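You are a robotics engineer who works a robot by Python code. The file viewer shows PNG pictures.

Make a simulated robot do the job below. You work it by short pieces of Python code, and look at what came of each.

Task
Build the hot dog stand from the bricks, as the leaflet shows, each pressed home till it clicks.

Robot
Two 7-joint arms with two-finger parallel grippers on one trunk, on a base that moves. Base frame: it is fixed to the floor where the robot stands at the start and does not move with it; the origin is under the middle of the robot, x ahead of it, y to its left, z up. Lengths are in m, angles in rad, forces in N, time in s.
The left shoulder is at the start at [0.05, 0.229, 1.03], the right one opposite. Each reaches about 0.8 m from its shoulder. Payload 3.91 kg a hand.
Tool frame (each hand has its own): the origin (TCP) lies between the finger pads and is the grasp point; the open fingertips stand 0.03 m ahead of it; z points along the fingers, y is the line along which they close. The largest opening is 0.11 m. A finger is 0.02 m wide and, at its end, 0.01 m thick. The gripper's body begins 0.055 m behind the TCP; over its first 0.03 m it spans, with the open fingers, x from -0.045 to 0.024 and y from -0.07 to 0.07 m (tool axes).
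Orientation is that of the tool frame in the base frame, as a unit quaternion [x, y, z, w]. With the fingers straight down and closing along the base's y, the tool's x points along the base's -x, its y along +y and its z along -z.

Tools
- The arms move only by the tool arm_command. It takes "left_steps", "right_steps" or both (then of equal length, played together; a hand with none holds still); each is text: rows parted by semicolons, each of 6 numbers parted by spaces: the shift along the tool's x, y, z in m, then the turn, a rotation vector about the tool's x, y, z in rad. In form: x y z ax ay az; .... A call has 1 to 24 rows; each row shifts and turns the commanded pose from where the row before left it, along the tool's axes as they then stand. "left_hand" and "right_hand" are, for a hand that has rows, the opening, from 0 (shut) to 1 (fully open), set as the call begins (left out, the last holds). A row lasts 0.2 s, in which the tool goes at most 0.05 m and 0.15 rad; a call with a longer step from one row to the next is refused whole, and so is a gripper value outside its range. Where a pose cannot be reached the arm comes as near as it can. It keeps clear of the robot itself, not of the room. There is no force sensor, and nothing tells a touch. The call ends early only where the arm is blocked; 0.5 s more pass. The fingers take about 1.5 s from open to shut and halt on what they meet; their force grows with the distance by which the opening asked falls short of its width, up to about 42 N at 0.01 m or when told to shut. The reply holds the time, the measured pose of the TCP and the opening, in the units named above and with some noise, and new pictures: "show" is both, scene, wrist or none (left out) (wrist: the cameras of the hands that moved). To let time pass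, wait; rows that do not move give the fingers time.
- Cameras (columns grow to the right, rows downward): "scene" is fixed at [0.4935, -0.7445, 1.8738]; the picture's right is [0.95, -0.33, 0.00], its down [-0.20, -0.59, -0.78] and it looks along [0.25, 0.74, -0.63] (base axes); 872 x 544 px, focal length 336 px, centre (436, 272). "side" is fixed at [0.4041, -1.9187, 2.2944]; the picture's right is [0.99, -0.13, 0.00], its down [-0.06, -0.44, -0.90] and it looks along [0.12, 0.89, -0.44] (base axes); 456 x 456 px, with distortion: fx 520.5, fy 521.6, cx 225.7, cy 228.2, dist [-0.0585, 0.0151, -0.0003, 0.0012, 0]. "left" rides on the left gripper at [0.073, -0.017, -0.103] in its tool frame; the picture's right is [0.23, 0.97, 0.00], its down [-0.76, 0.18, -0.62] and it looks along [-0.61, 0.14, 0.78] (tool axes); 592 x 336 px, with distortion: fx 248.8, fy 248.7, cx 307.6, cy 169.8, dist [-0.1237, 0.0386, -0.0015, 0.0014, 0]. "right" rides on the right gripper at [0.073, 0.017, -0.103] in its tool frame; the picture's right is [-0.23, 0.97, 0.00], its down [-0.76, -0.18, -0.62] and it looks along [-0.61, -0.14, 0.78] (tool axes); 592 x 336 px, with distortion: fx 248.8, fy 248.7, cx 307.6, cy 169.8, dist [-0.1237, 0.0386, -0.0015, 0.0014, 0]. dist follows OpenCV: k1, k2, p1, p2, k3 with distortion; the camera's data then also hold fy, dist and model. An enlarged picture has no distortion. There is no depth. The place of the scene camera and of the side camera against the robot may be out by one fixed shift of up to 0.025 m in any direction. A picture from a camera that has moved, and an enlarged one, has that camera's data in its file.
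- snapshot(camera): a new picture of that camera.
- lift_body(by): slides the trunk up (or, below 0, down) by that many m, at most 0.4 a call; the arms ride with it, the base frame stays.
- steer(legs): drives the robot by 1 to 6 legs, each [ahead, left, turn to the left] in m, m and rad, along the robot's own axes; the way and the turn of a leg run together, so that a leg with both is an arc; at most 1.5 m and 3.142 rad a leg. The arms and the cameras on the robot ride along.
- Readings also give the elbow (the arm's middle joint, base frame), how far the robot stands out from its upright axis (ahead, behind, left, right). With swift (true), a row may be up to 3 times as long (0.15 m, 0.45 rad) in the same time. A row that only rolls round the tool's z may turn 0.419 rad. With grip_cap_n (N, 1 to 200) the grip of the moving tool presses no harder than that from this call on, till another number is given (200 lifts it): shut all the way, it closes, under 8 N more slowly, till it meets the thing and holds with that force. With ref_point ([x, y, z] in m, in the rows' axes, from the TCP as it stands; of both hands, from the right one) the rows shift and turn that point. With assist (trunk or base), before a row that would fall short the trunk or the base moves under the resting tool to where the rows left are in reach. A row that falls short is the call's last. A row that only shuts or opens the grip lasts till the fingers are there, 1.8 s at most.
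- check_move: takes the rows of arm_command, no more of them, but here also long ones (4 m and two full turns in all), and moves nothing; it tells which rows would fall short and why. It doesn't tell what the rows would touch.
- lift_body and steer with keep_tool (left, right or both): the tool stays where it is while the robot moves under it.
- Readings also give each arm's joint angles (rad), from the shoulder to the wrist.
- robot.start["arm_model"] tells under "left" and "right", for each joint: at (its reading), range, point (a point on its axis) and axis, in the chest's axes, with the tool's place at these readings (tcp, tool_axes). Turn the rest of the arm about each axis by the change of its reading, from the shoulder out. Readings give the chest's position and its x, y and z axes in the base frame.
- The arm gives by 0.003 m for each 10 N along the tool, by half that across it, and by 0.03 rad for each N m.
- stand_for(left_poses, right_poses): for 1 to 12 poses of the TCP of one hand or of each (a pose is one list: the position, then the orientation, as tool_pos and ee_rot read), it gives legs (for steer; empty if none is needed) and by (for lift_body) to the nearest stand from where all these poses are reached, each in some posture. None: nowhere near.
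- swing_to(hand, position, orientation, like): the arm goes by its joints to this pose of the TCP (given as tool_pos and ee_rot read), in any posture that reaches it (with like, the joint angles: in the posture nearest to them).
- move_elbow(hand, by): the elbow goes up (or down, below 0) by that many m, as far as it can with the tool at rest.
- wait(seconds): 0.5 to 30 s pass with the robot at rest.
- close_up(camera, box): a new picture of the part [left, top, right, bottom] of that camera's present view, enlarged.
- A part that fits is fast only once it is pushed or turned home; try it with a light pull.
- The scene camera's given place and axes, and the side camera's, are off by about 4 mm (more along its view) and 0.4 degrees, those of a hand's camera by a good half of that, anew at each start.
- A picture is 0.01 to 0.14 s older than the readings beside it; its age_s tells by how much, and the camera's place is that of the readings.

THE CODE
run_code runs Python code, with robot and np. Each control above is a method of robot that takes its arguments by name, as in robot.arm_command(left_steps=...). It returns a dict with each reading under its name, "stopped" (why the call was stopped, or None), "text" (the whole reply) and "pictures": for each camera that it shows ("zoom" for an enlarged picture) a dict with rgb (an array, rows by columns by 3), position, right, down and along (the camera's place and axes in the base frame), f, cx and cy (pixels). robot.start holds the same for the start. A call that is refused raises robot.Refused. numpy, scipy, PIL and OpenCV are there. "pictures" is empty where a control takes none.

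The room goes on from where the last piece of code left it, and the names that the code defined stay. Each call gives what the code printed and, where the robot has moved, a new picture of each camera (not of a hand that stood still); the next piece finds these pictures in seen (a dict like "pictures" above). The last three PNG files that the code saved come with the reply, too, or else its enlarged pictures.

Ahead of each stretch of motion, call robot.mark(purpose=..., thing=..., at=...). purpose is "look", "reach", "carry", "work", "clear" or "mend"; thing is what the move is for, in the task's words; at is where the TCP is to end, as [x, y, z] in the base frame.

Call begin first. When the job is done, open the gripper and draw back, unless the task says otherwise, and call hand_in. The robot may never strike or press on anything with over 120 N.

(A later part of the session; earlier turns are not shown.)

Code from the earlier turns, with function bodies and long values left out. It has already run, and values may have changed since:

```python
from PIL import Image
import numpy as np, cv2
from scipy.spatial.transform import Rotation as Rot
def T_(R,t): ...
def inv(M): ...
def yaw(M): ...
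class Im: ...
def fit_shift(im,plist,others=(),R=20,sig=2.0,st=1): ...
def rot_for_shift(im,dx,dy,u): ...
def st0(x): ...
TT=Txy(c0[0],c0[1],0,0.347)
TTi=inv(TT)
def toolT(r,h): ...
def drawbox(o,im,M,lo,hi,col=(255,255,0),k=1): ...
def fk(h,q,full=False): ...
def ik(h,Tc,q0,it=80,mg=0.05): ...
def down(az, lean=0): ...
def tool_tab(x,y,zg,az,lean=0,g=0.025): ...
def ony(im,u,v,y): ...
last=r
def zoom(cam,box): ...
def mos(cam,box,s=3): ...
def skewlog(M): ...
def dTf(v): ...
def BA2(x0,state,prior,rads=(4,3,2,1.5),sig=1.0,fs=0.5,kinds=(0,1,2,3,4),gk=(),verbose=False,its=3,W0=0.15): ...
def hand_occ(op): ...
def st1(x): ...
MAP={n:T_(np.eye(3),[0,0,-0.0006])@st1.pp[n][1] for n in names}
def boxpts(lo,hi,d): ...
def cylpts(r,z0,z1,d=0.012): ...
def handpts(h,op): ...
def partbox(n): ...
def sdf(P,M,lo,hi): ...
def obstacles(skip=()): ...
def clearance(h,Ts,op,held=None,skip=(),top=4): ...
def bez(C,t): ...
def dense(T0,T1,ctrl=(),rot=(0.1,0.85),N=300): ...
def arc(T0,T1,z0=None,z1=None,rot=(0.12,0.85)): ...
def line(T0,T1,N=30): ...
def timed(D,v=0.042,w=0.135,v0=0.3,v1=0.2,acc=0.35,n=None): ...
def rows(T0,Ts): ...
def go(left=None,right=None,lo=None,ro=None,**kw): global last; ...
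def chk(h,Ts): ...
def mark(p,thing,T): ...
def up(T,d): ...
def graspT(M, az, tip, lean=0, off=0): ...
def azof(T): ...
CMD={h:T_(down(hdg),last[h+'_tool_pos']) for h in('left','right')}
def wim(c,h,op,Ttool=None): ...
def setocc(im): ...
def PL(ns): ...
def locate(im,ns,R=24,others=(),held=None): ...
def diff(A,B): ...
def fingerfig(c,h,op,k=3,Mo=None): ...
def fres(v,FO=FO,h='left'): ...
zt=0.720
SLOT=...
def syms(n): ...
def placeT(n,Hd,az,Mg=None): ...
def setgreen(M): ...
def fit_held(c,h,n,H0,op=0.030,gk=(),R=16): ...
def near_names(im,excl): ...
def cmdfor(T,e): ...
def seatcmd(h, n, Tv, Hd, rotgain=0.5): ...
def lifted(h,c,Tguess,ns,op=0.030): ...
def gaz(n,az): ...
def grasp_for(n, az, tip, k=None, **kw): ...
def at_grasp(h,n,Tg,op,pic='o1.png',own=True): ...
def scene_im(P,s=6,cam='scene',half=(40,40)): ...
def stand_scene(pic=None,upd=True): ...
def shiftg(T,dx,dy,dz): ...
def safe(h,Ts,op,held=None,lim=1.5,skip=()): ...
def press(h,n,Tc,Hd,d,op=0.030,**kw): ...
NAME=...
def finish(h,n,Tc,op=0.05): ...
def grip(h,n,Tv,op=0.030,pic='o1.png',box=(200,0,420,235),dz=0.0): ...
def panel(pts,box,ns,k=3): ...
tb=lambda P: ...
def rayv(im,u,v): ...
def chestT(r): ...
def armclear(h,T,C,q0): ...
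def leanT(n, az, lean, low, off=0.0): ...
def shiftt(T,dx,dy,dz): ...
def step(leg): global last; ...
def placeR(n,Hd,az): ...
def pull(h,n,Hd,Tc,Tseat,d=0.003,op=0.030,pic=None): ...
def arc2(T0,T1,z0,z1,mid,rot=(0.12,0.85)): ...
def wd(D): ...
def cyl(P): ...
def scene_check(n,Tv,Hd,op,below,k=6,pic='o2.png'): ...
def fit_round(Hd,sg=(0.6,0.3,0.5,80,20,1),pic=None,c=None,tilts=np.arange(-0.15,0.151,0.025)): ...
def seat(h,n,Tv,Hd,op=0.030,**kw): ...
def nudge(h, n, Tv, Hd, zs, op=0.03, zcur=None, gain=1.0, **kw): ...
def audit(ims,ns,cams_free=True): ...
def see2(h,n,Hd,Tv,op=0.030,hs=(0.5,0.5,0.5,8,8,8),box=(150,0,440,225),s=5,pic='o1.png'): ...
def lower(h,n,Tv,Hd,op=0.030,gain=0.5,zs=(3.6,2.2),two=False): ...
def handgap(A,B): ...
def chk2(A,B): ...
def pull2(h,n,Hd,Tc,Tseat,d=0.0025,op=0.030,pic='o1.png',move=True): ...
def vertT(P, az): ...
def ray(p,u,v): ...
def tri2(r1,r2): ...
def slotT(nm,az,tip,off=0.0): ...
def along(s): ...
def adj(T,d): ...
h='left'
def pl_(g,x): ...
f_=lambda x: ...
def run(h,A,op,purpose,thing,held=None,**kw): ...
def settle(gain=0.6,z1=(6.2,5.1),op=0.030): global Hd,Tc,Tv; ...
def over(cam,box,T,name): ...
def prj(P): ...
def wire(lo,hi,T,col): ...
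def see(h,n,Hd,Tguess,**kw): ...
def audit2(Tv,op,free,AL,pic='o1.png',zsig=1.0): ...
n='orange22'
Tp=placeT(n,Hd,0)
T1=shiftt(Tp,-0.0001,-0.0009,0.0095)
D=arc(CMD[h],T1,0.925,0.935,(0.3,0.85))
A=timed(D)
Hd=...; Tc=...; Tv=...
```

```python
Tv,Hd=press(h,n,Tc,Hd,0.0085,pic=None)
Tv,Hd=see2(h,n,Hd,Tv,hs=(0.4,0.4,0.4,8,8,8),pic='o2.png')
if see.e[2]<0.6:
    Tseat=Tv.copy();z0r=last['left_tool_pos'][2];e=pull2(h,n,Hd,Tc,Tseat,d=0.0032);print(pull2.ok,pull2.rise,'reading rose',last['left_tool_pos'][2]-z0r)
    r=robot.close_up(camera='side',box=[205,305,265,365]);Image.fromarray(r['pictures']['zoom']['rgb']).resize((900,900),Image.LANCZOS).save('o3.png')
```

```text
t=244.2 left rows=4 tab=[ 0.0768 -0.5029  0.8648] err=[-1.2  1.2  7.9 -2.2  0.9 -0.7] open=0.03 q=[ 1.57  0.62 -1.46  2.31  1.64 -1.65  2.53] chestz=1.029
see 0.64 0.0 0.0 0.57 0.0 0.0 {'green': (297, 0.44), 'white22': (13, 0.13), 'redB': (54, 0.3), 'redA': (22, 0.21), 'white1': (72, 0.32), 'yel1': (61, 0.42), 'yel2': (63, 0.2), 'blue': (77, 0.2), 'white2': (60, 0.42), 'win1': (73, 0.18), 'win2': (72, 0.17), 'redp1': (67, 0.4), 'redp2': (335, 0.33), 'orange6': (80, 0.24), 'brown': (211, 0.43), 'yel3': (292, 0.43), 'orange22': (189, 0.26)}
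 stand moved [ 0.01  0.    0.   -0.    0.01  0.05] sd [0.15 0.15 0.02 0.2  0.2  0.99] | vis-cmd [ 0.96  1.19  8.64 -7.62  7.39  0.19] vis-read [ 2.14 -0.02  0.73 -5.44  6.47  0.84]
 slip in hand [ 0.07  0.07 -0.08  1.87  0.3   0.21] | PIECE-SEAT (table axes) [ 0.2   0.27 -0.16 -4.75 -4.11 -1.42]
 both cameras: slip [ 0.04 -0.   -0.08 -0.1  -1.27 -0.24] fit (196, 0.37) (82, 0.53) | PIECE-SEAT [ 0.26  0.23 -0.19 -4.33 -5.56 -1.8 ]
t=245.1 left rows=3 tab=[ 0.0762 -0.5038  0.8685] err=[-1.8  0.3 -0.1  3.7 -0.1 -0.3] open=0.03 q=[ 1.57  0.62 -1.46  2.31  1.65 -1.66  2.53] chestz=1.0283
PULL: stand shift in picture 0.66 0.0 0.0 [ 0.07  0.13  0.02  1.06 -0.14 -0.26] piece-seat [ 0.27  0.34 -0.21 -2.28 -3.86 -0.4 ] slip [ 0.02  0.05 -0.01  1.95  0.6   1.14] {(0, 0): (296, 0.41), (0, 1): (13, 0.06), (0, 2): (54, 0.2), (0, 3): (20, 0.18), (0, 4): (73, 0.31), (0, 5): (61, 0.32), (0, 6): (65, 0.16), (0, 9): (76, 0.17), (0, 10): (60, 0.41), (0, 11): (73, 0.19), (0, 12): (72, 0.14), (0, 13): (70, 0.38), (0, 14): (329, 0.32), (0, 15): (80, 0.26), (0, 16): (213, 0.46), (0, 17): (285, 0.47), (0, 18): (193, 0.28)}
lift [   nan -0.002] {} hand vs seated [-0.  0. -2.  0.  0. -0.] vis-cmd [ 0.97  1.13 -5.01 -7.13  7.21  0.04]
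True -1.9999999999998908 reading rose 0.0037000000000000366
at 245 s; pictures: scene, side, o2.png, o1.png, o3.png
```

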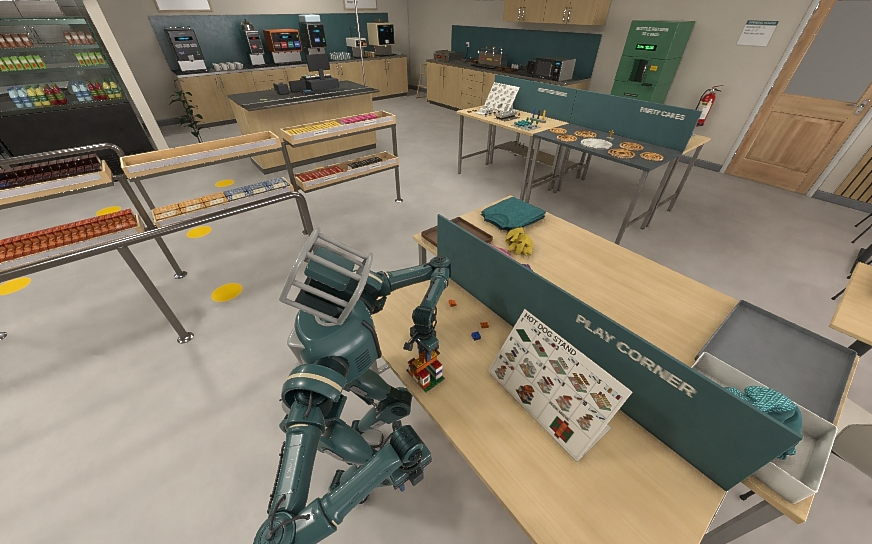

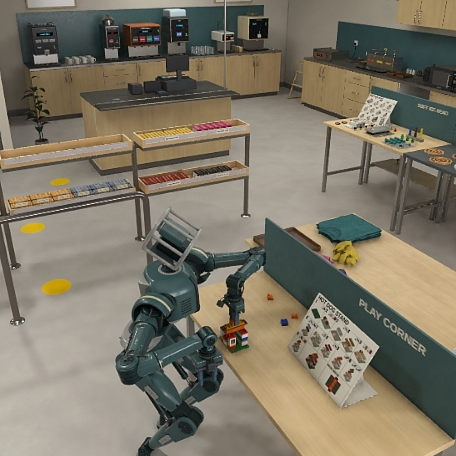

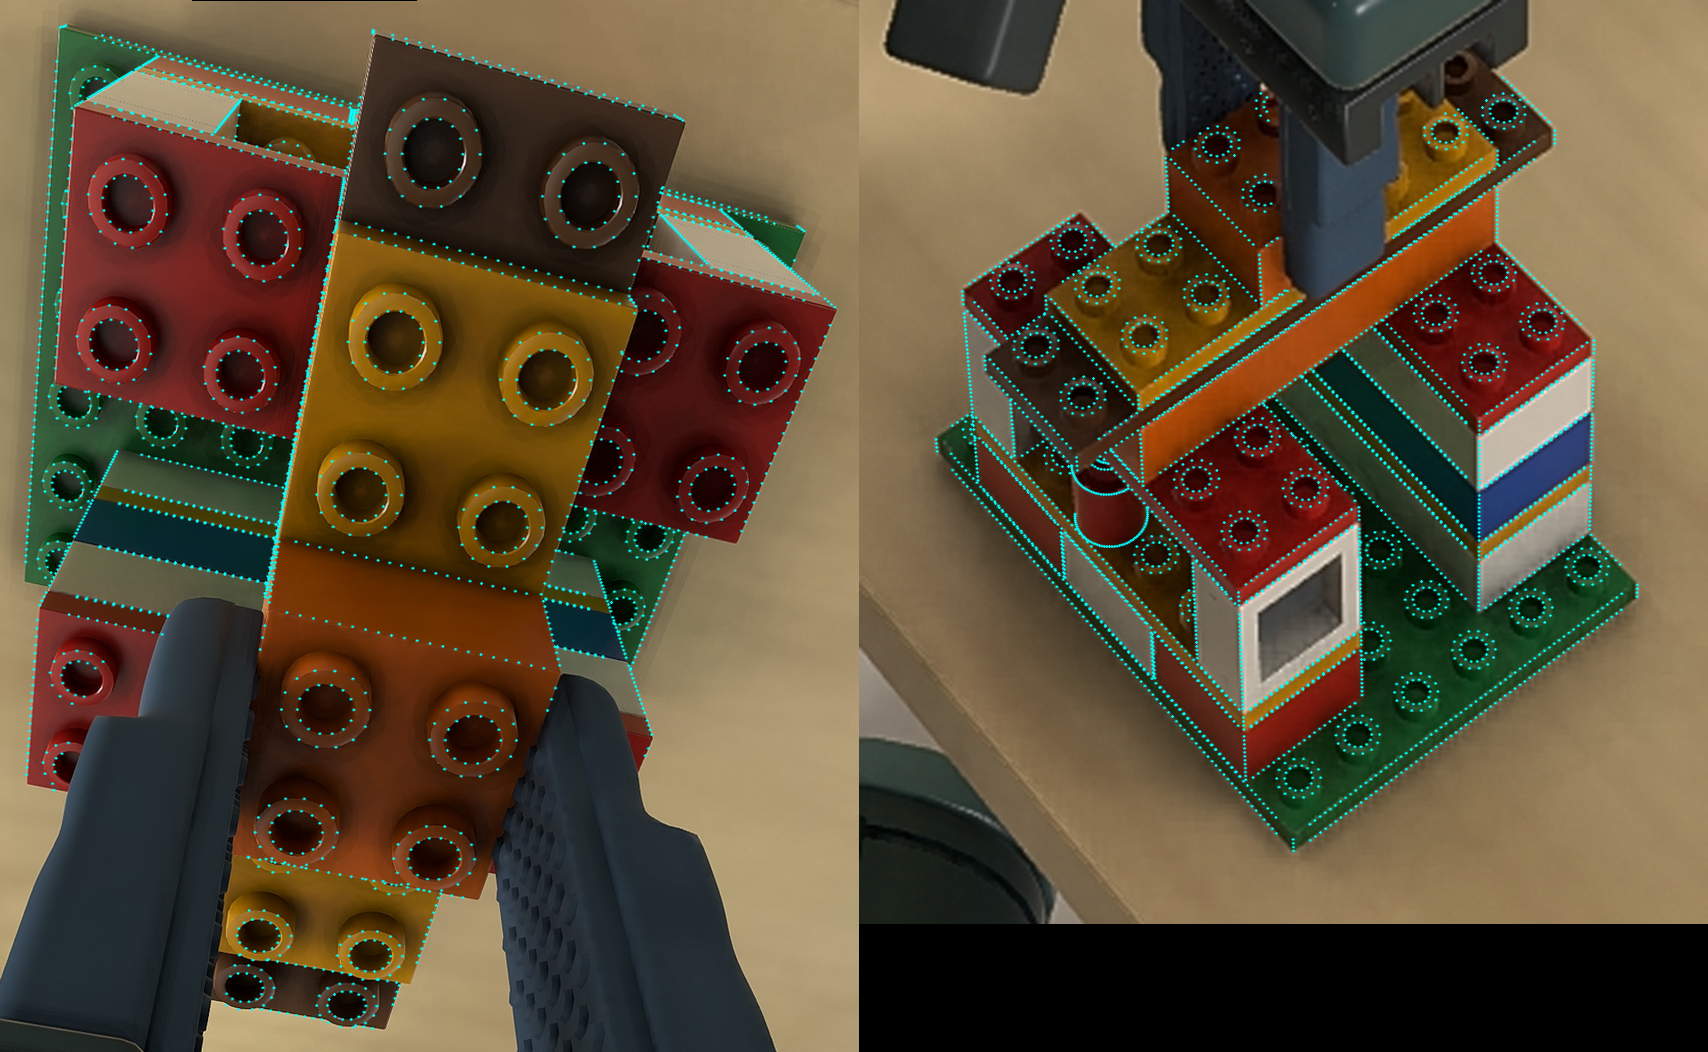

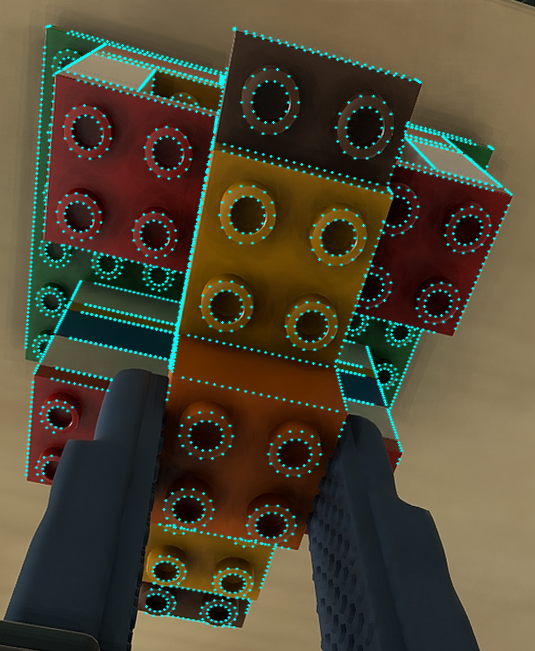

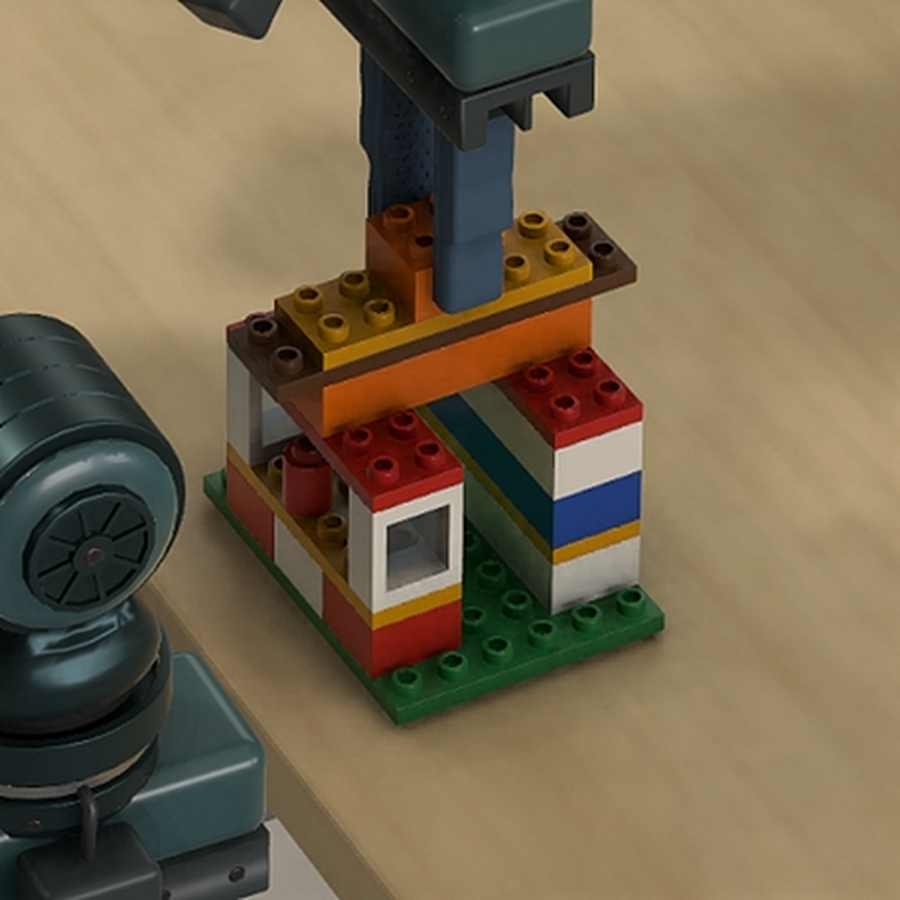

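```python
finish(h,n,Tc,op=0.048)
n='slope1';Tg=grasp_for(n,-22,0.0048);print(azof(Tg),np.degrees(yaw(TTi@MAP[n])),np.degrees(yaw(TTi@MAP['green']@SLOT[n])),tb((MAP['green']@SLOT[n])[:3,3]))
D=arc(CMD[h],Tg,0.945,0.87,(0.2,0.85));A=timed(D);print(np.round(wd(A),3));print(clearance(h,D[5::5]+[Tg],0.048,top=6))
run(h,A,0.048,'reach',NAME[n],lo=0.048)
Tv=at_grasp(h,n,Tg,0.048);print('tip over table',(Tv[2,3]-0.03-zt)*1e3);stand_scene('o2.png')
```

```text
t=245.6 left rows=1 tab=[ 0.0768 -0.5029  0.8658] err=[-1.2  1.2  0.4  3.7 -0.1 -0.3] open=0.03 q=[ 1.57  0.62 -1.46  2.31  1.64 -1.66  2.53] chestz=1.0285
t=246.1 left rows=1 tab=[ 0.0768 -0.5029  0.8659] err=[-1.2  1.2  0.5 -0.2  0.6  1.7] open=0.0481 q=[ 1.57  0.62 -1.46  2.31  1.64 -1.66  2.53] chestz=1.0285
-21.665537332216836 -21.665537332216836 0.9951658806741728 [ 0.1105 -0.503   0.8288]
[0.285 0.284 0.278 0.275 0.278 0.287 0.301 0.319 0.342 0.367 0.393 0.414 0.424 0.428 0.431]
[(('finger', 'table'), (4.8, 59)), (('finger', 'orange22'), (7.5, 0)), (('finger', 'slope1'), (7.9, 57)), (('finger', 'yel3'), (11.5, 0)), (('finger', 'brown'), (16.9, 0)), (('finger', 'orange6'), (22.8, 0))]
15 [(('finger', 'table'), (4.8, 14)), (('finger', 'slope1'), (8.0, 13)), (('finger', 'orange22'), (8.4, 0)), (('finger', 'yel3'), (23.5, 0)), (('finger', 'brown'), (29.7, 0))]
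t=249.6 left rows=15 tab=[ 0.4255 -0.2672  0.7532] err=[-1.5 -0.8 -1.6 -2.3  5.2 -2.9] open=0.0481 q=[ 1.18  1.56 -1.46  1.71  1.53 -1.3   0.6 ] chestz=1.0329
locate 0.62 2.0 4.0 {'slope1': (179, 0.32), 'slope2': (139, 0.34)} sd [0.27 0.41 0.33 2.95 1.74 0.7 ]
 vis-target [-0.51 -0.17 -0.22 -0.65 11.2  -1.27] vis-cmd [-0.51 -0.17 -0.22 -0.65 11.2  -1.27] vis-read [0.95 0.6  1.38 1.68 6.04 1.58]
tip over table 4.579242079338908
stand by scene camera [ 0.11 -0.    1.76] {'green': (379, 0.3), 'white22': (64, 0.35), 'redB': (115, 0.18), 'redA': (66, 0.45), 'white1': (156, 0.21), 'yel1': (127, 0.33), 'yel2': (194, 0.3), 'redR': (62, 0.78), 'blue': (133, 0.27), 'white2': (117, 0.44), 'win1': (136, 0.21), 'win2': (61, 0.31), 'redp1': (201, 0.44), 'redp2': (252, 0.29), 'orange6': (157, 0.31), 'brown': (306, 0.17), 'yel3': (313, 0.43), 'orange22': (198, 0.46)}
at 250 s; pictures: scene, left, side, o1.png, o2.png
```

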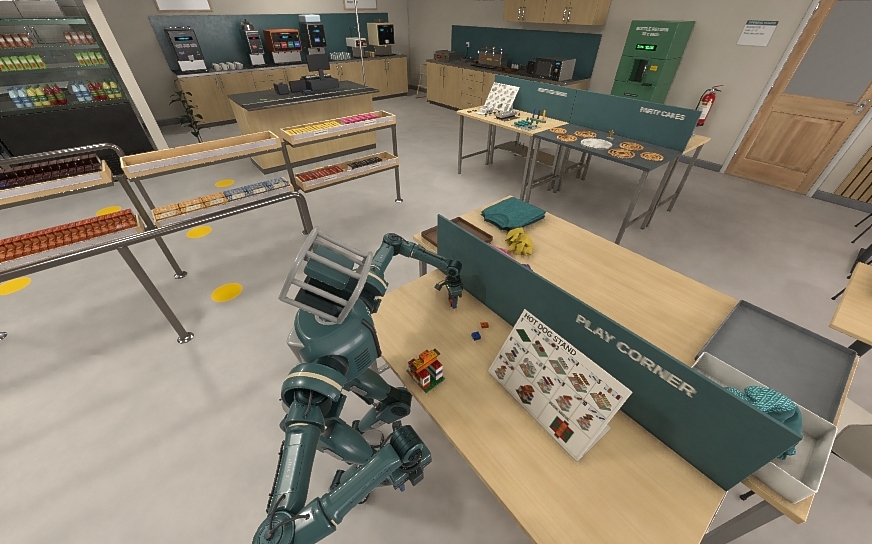

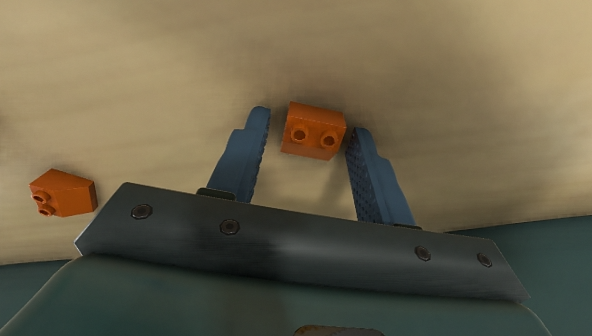

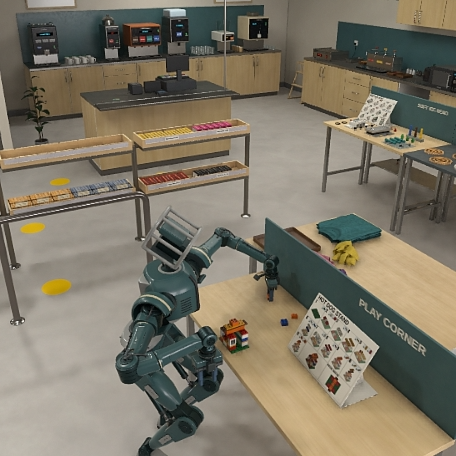

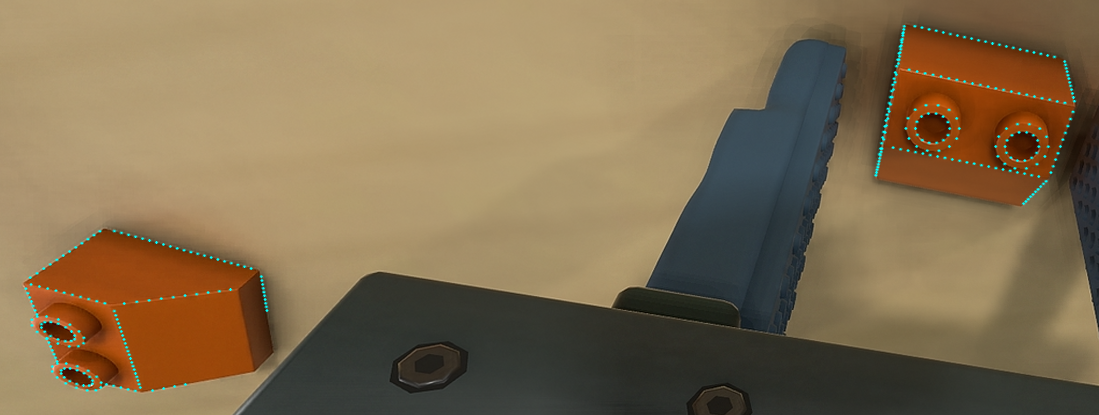

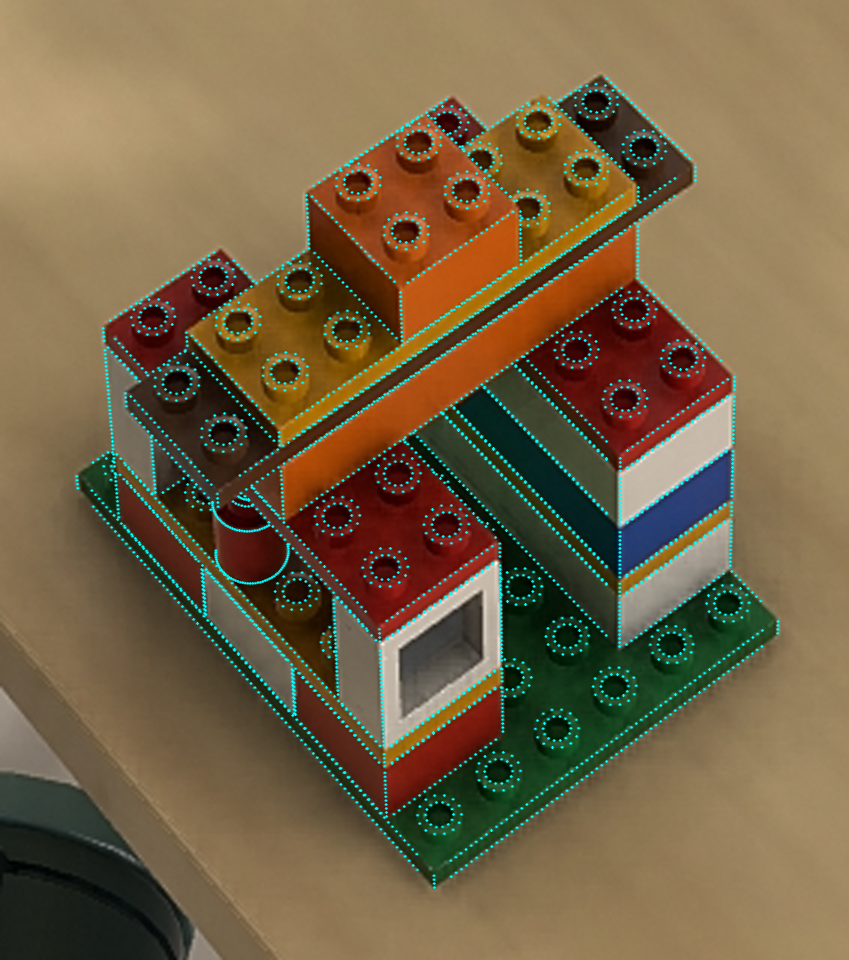

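```python
r=robot.close_up(camera='scene',box=[488,352,558,412]);Image.fromarray(r['pictures']['zoom']['rgb']).resize((1744,1088),Image.LANCZOS).save('o1.png')
r=robot.close_up(camera='scene',box=[520,385,610,455]);Image.fromarray(r['pictures']['zoom']['rgb']).resize((1744,1088),Image.LANCZOS).save('o2.png')
r=robot.close_up(camera='side',box=[285,320,365,405]);Image.fromarray(r['pictures']['zoom']['rgb']).resize((1100,1100),Image.LANCZOS).save('o3.png')
```

```text
at 250 s; pictures: o1.png, o2.png, o3.png
```

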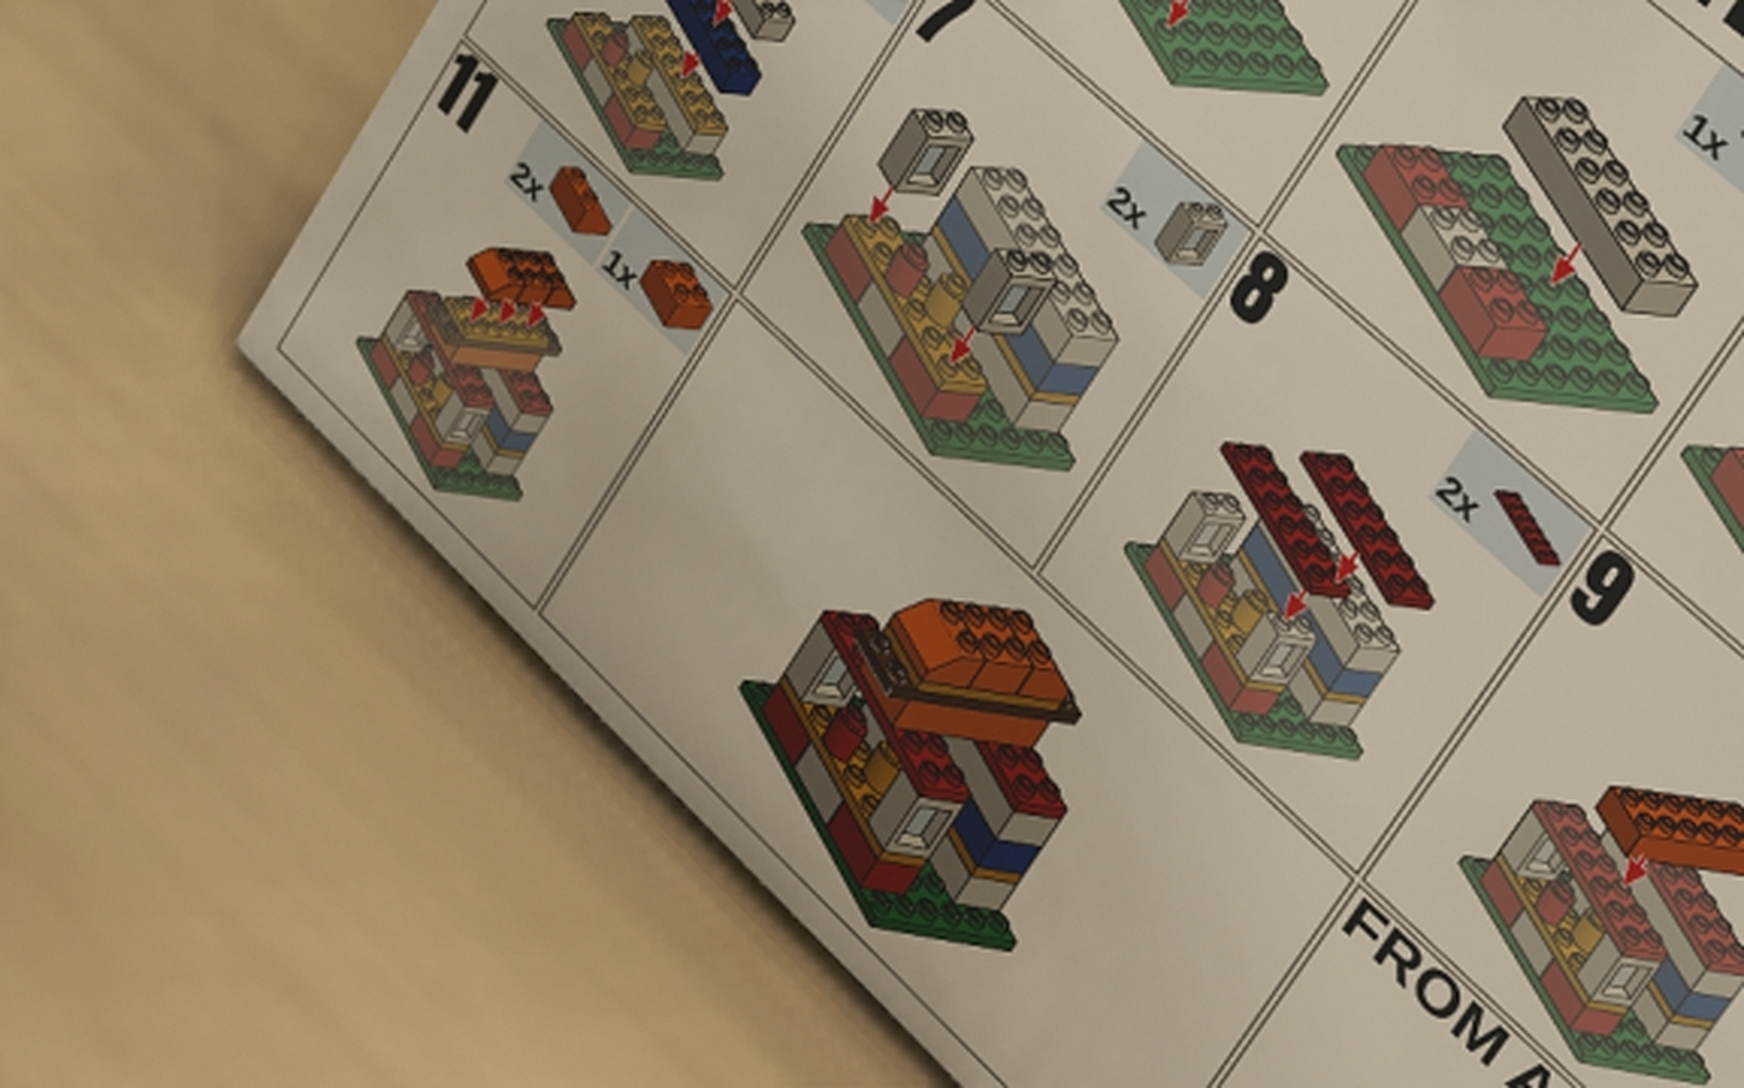

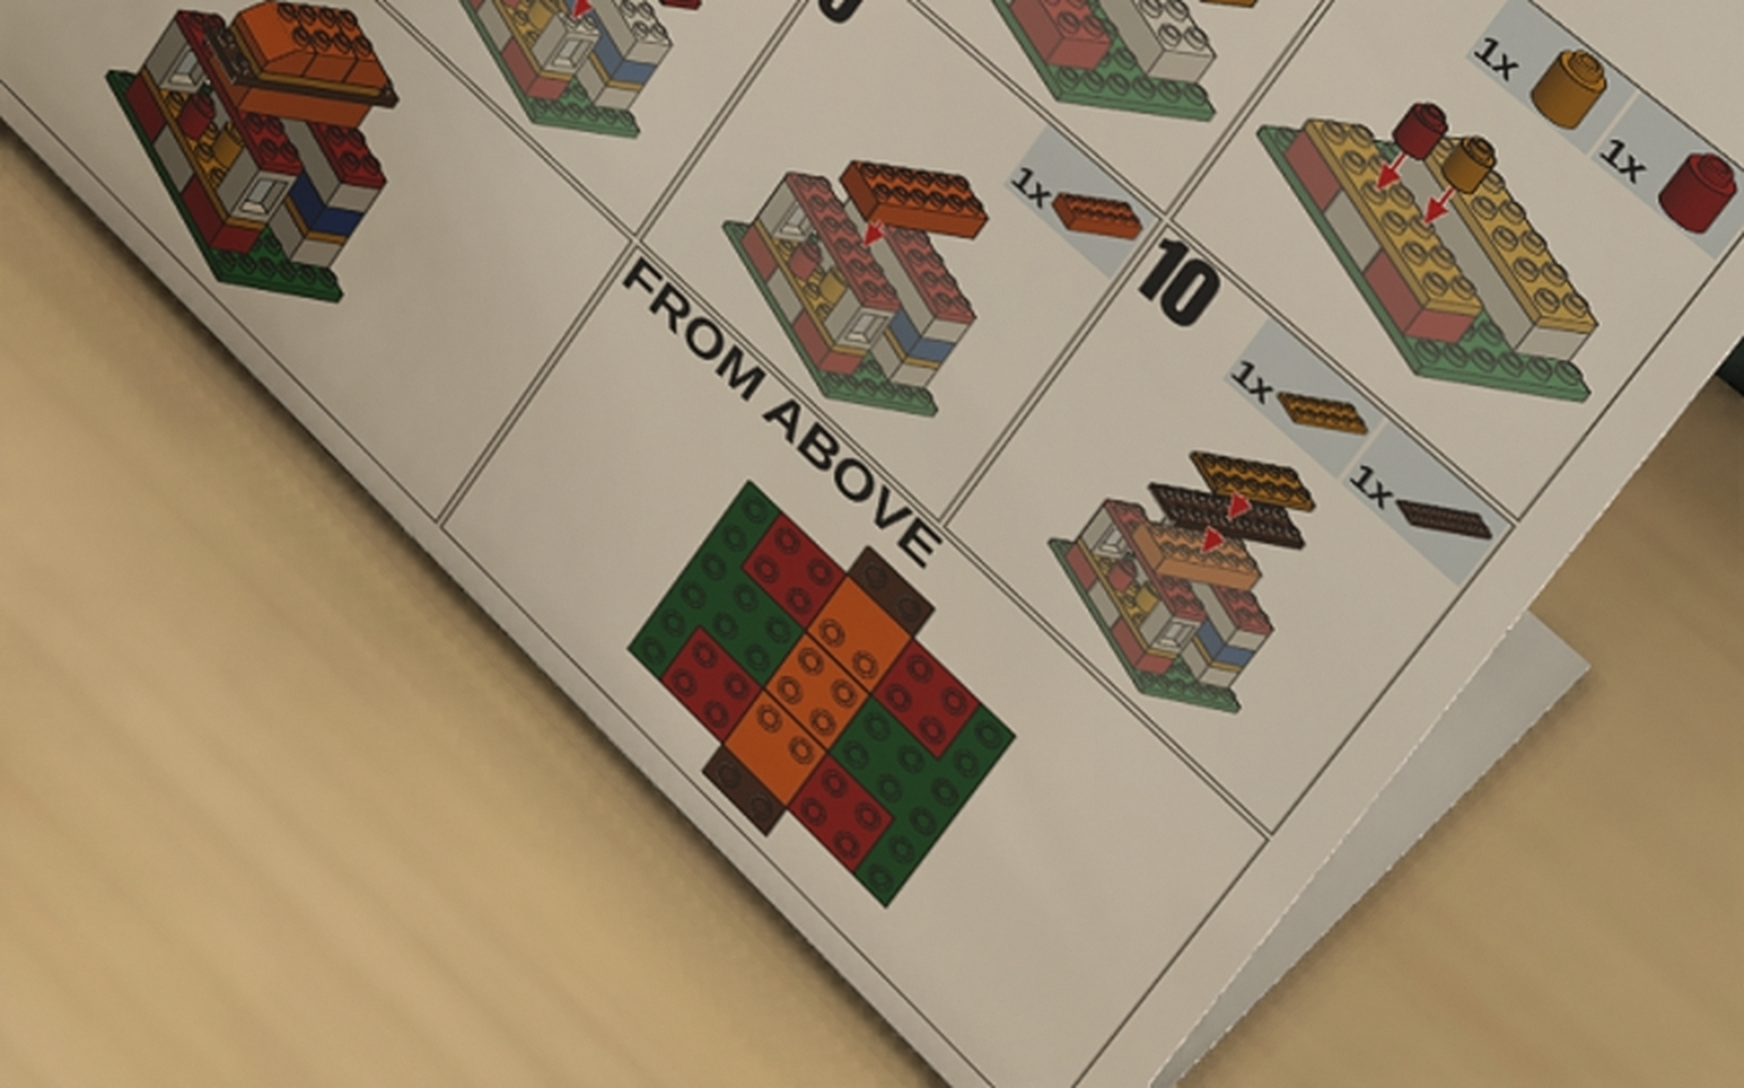

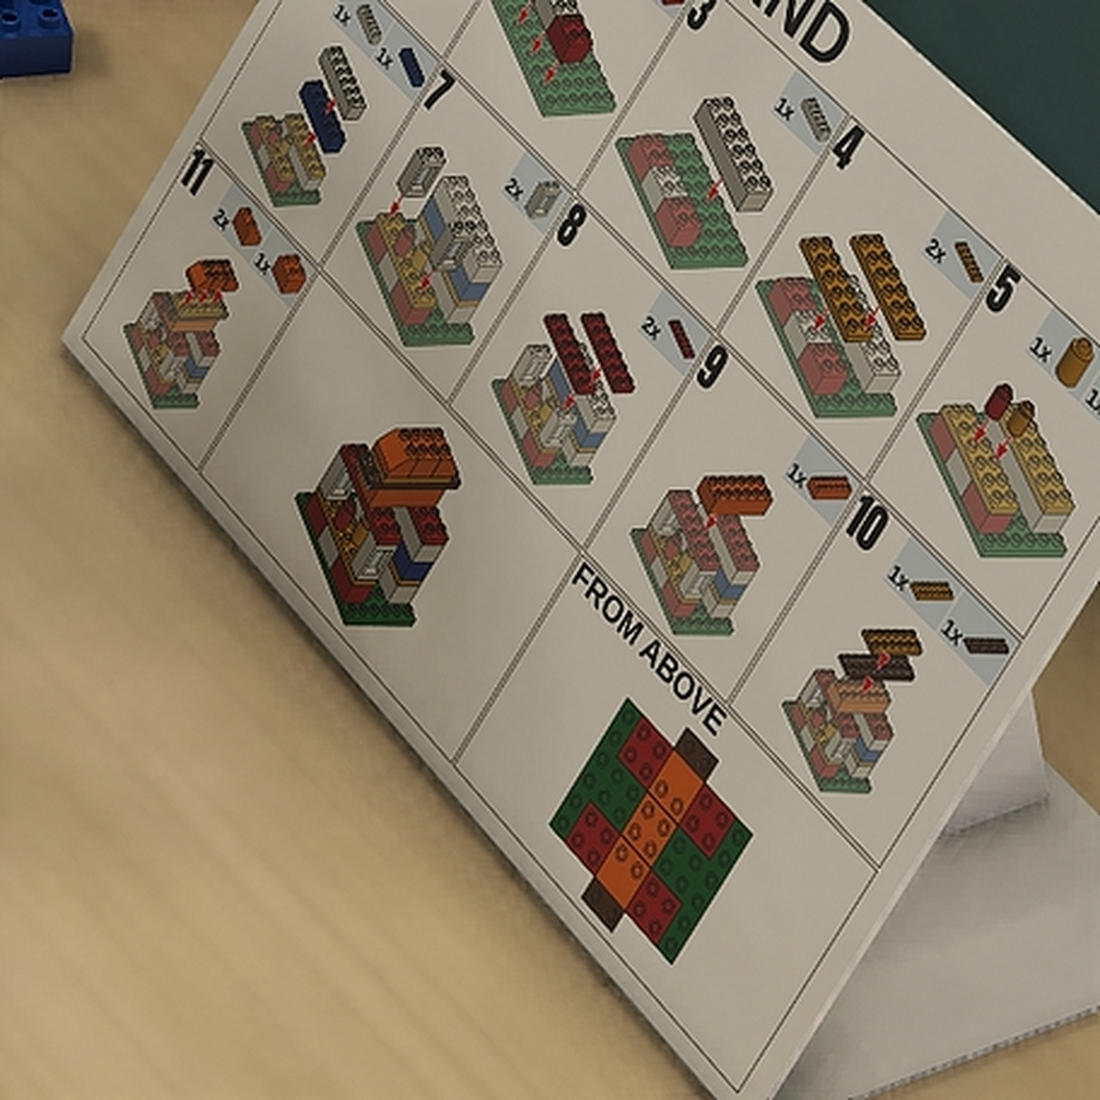

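```python
Hd=grip(h,n,Tv,pic='o2.png')
Tp=MAP['green']@SLOT[n]@inv(Hd);print(tb(Tp[:3,3]),azof(Tp));assert abs(azof(Tp))<5
T1=shiftt(Tp,0.0025,-0.0008,0.0095);T2=up(T1,0.022)
D=dense(CMD[h],T2,[up(CMD[h],0.12)[:3,3]]*2+[up(T2,0.05)[:3,3]]*2,(0.15,0.85));A=timed(D,v1=0.3)+[up(T1,0.009),T1]
print(np.round(wd(A),3));print(clearance(h,D[5::5]+A[-3:],0.031,held=(n,Hd),top=6))
run(h,A,0.031,'carry',NAME[n],held=(n,Hd))
Tv,Hd=see(h,n,Hd,shiftt(Tp,0.0025,0,0.009),pic=None)
Tv,Hd=see2(h,n,Hd,Tv,hs=(0.3,0.3,0.4,5,5,5),pic='o1.png')
```

```text
t=250.3 left rows=1 tab=[ 0.4255 -0.2669  0.753 ] err=[-1.5 -0.5 -1.8 -3.   3.3 -2.9] open=0.0306 q=[ 1.18  1.56 -1.46  1.71  1.53 -1.3   0.6 ] chestz=1.0329
held slope1 0.59 -4.0 0.0 {(0, 0): (142, 0.33)} pos [-0.8  -0.26 34.34] zaxis [  12.5   -0.7 -999.9] xaxis [-999.9   -0.6  -12.5] sd [0.18 0.17 0.4  6.52 5.37 6.1 ]
 vs before grip [ 0.04 -0.77  0.23 -4.02 -2.3  -1.79]
[ 0.1101 -0.5027  0.8632] 1.1271159183443016
[0.427 0.42  0.403 0.38  0.356 0.336 0.318 0.305 0.296 0.293 0.294 0.298 0.3   0.297 0.295 0.294]
[(('held', 'orange22'), (2.5, 60)), (('held', 'yel3'), (5.2, 61)), (('finger', 'orange22'), (7.7, 60)), (('finger', 'yel3'), (9.4, 61)), (('held', 'table'), (10.0, 0)), (('held', 'brown'), (11.6, 61))]
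16 [(('held', 'orange22'), (2.5, 14)), (('held', 'yel3'), (5.2, 15)), (('finger', 'orange22'), (7.7, 14)), (('finger', 'yel3'), (9.4, 15)), (('held', 'brown'), (11.6, 15))]
t=253.9 left rows=16 tab=[ 0.1121 -0.5029  0.8727] err=[-0.5  0.6  0.   1.6  3.7 -2.5] open=0.0306 q=[ 1.56  0.73 -1.44  2.27  1.66 -1.66  2.39] chestz=1.0315
see 0.62 0.0 0.0 0.57 -1.0 1.0 {'green': (238, 0.43), 'white1': (65, 0.45), 'yel1': (51, 0.38), 'blue': (68, 0.15), 'white2': (77, 0.3), 'redp1': (236, 0.37), 'redp2': (192, 0.38), 'orange6': (107, 0.44), 'brown': (98, 0.13), 'yel3': (128, 0.27), 'orange22': (131, 0.54), 'slope1': (117, 0.27)}
 stand moved [ 0.   -0.01 -0.    0.01  0.01  0.01] sd [0.15 0.15 0.02 0.2  0.2  0.99] | vis-cmd [ 0.45  1.09  0.09 -4.92  8.06 -0.25] vis-read [ 0.94  0.46  0.04 -6.5   4.4   2.27]
 slip in hand [ 0.02 -0.27  0.51 -7.62 -7.92 -0.71] | PIECE-SEAT (table axes) [  2.72  -0.14  10.1  -12.4    0.01  -0.92]
 both cameras: slip [-0.    0.02 -0.02  0.14 -0.12 -0.93] fit (124, 0.48) (56, 0.49) | PIECE-SEAT [  2.71  -0.14  10.11 -11.72  -0.57  -1.94]
at 254 s; pictures: scene, left, side, o2.png, o1.png
```

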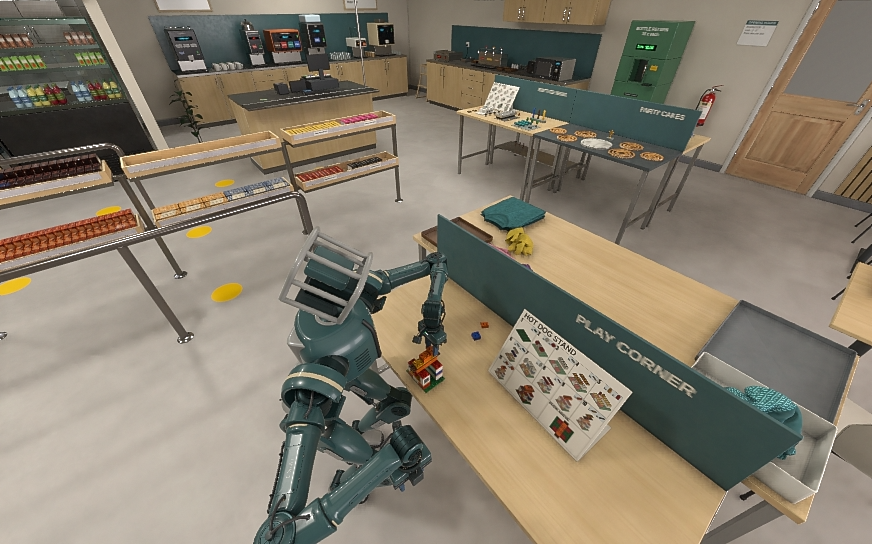

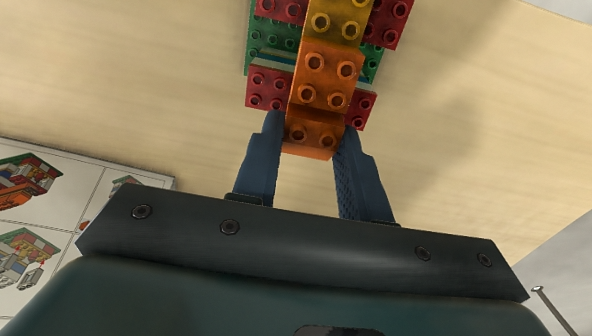

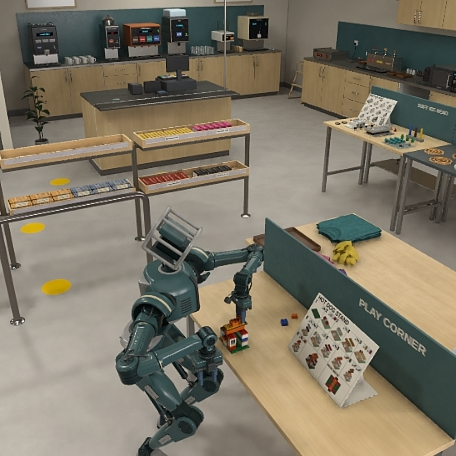

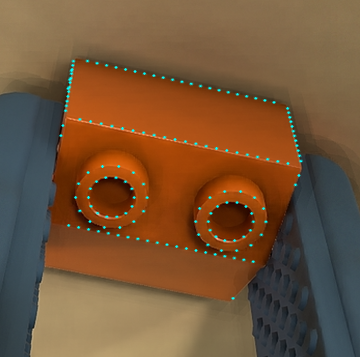

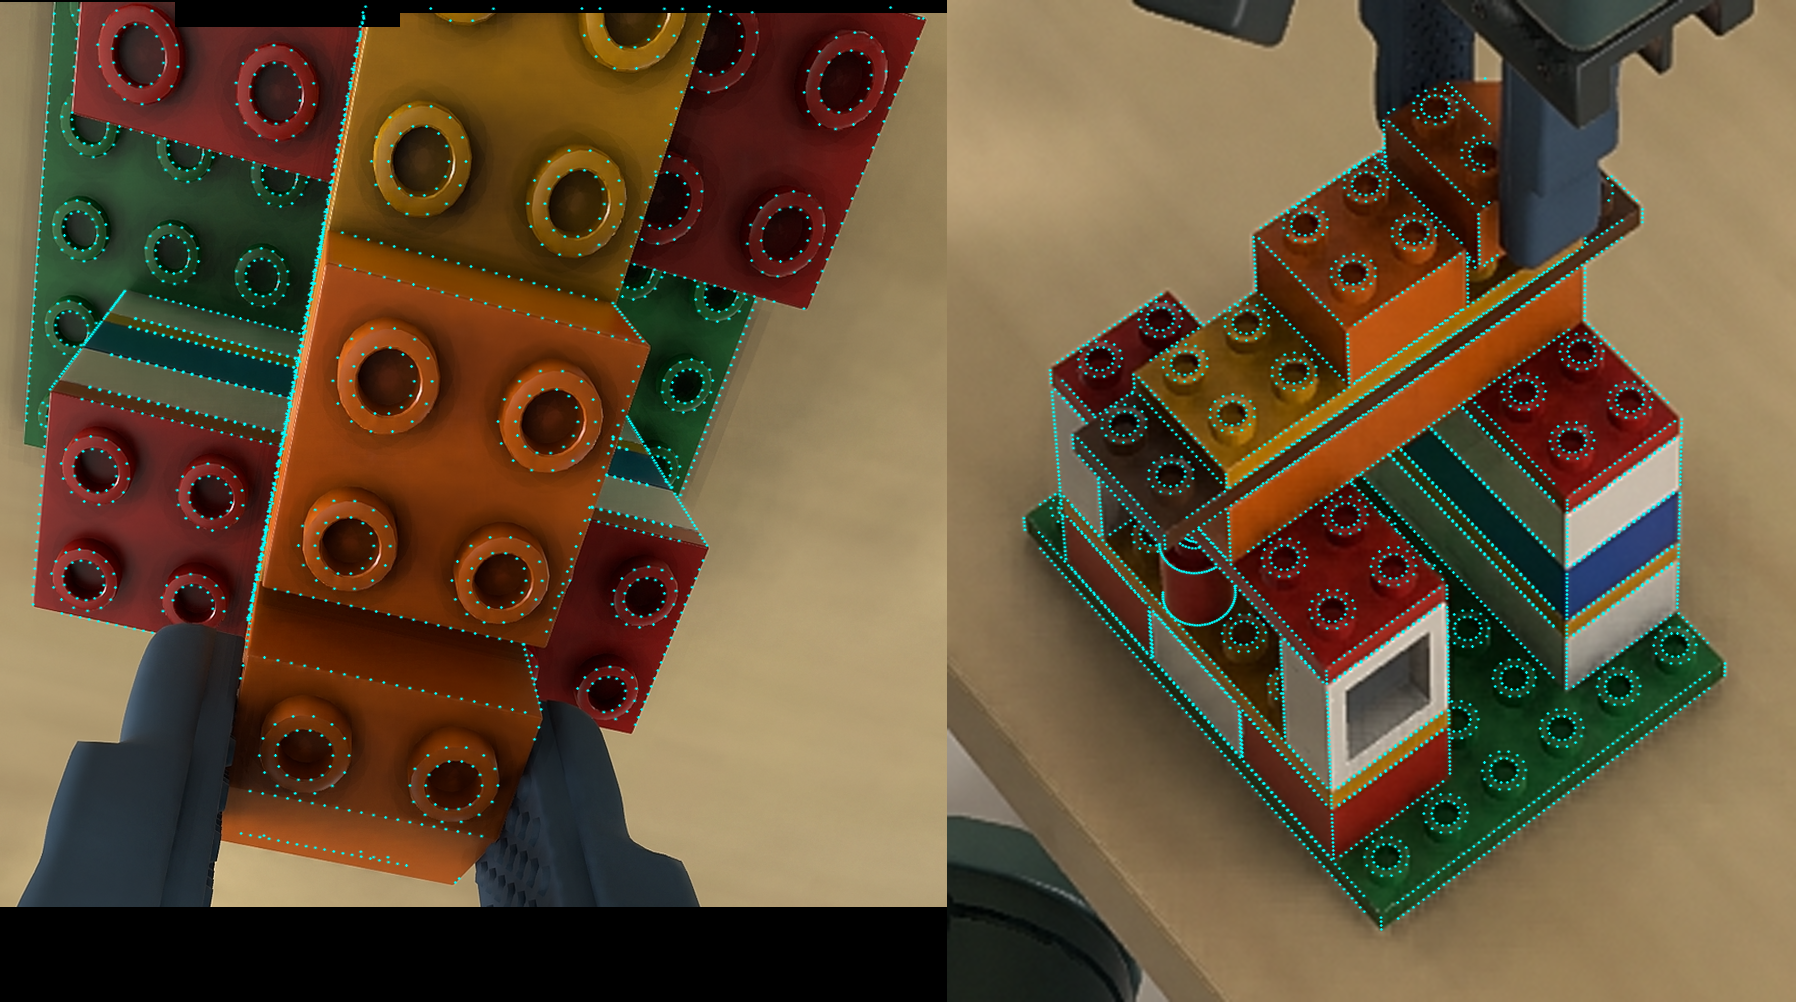

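```python
def move_piece(dx,dy,dz,rv=(0,0,0)):
    p=(Tv@Hd)[:3,3];R_=Rot.from_rotvec(TT[:3,:3]@(np.array(rv)*1e-3)).as_matrix()
    return shiftt(T_(R_,p-R_@p)@CMD[h],dx*1e-3,dy*1e-3,dz*1e-3)
mark('work',NAME[n],Tp)
T1=move_piece(-2.2,0.1,-4.4,(5,0,1))
go(left=[move_piece(-1.2,0.05,-2.2,(3,0,0.5)),T1])
Tv,Hd=see(h,n,Hd,shiftt(Tp,0.0004,0,0.0057),hs=(0.2,0.2,0.2,4,4,4),pic=None)
Tv,Hd=see2(h,n,Hd,Tv,hs=(0.3,0.3,0.3,5,5,5),pic='o1.png')
```

```text
t=254.6 left rows=2 tab=[ 0.1082 -0.5018  0.8691] err=[-2.2  1.8  0.9 -3.4  3.7 -3.5] open=0.0306 q=[ 1.55  0.72 -1.44  2.28  1.64 -1.66  2.4 ] chestz=1.0314
see 0.64 0.0 2.0 0.51 0.0 0.0 {'green': (237, 0.43), 'white1': (59, 0.4), 'yel1': (48, 0.37), 'blue': (65, 0.16), 'white2': (74, 0.3), 'redp1': (223, 0.35), 'redp2': (196, 0.35), 'orange6': (104, 0.35), 'brown': (125, 0.15), 'yel3': (130, 0.24), 'orange22': (141, 0.61), 'slope1': (114, 0.31)}
 stand moved [ 0.01 -0.01 -0.    0.01  0.01  0.01] sd [0.15 0.15 0.02 0.2  0.2  0.99] | vis-cmd [  0.22   1.18   0.11 -10.59   7.57  -1.21] vis-read [ 2.47 -0.63 -0.74 -7.17  3.92  2.29]
 slip in hand [ 0.02 -0.01 -0.01  0.04 -0.02 -0.37] | PIECE-SEAT (table axes) [  0.32  -0.13   5.69 -12.89  -0.63  -2.2 ]
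 both cameras: slip [ 0.03 -0.   -0.05 -0.17 -0.51 -0.16] fit (118, 0.51) (54, 0.64) | PIECE-SEAT [  0.38  -0.14   5.64 -12.67  -1.31  -2.58]
at 255 s; pictures: scene, left, side, o1.png
```

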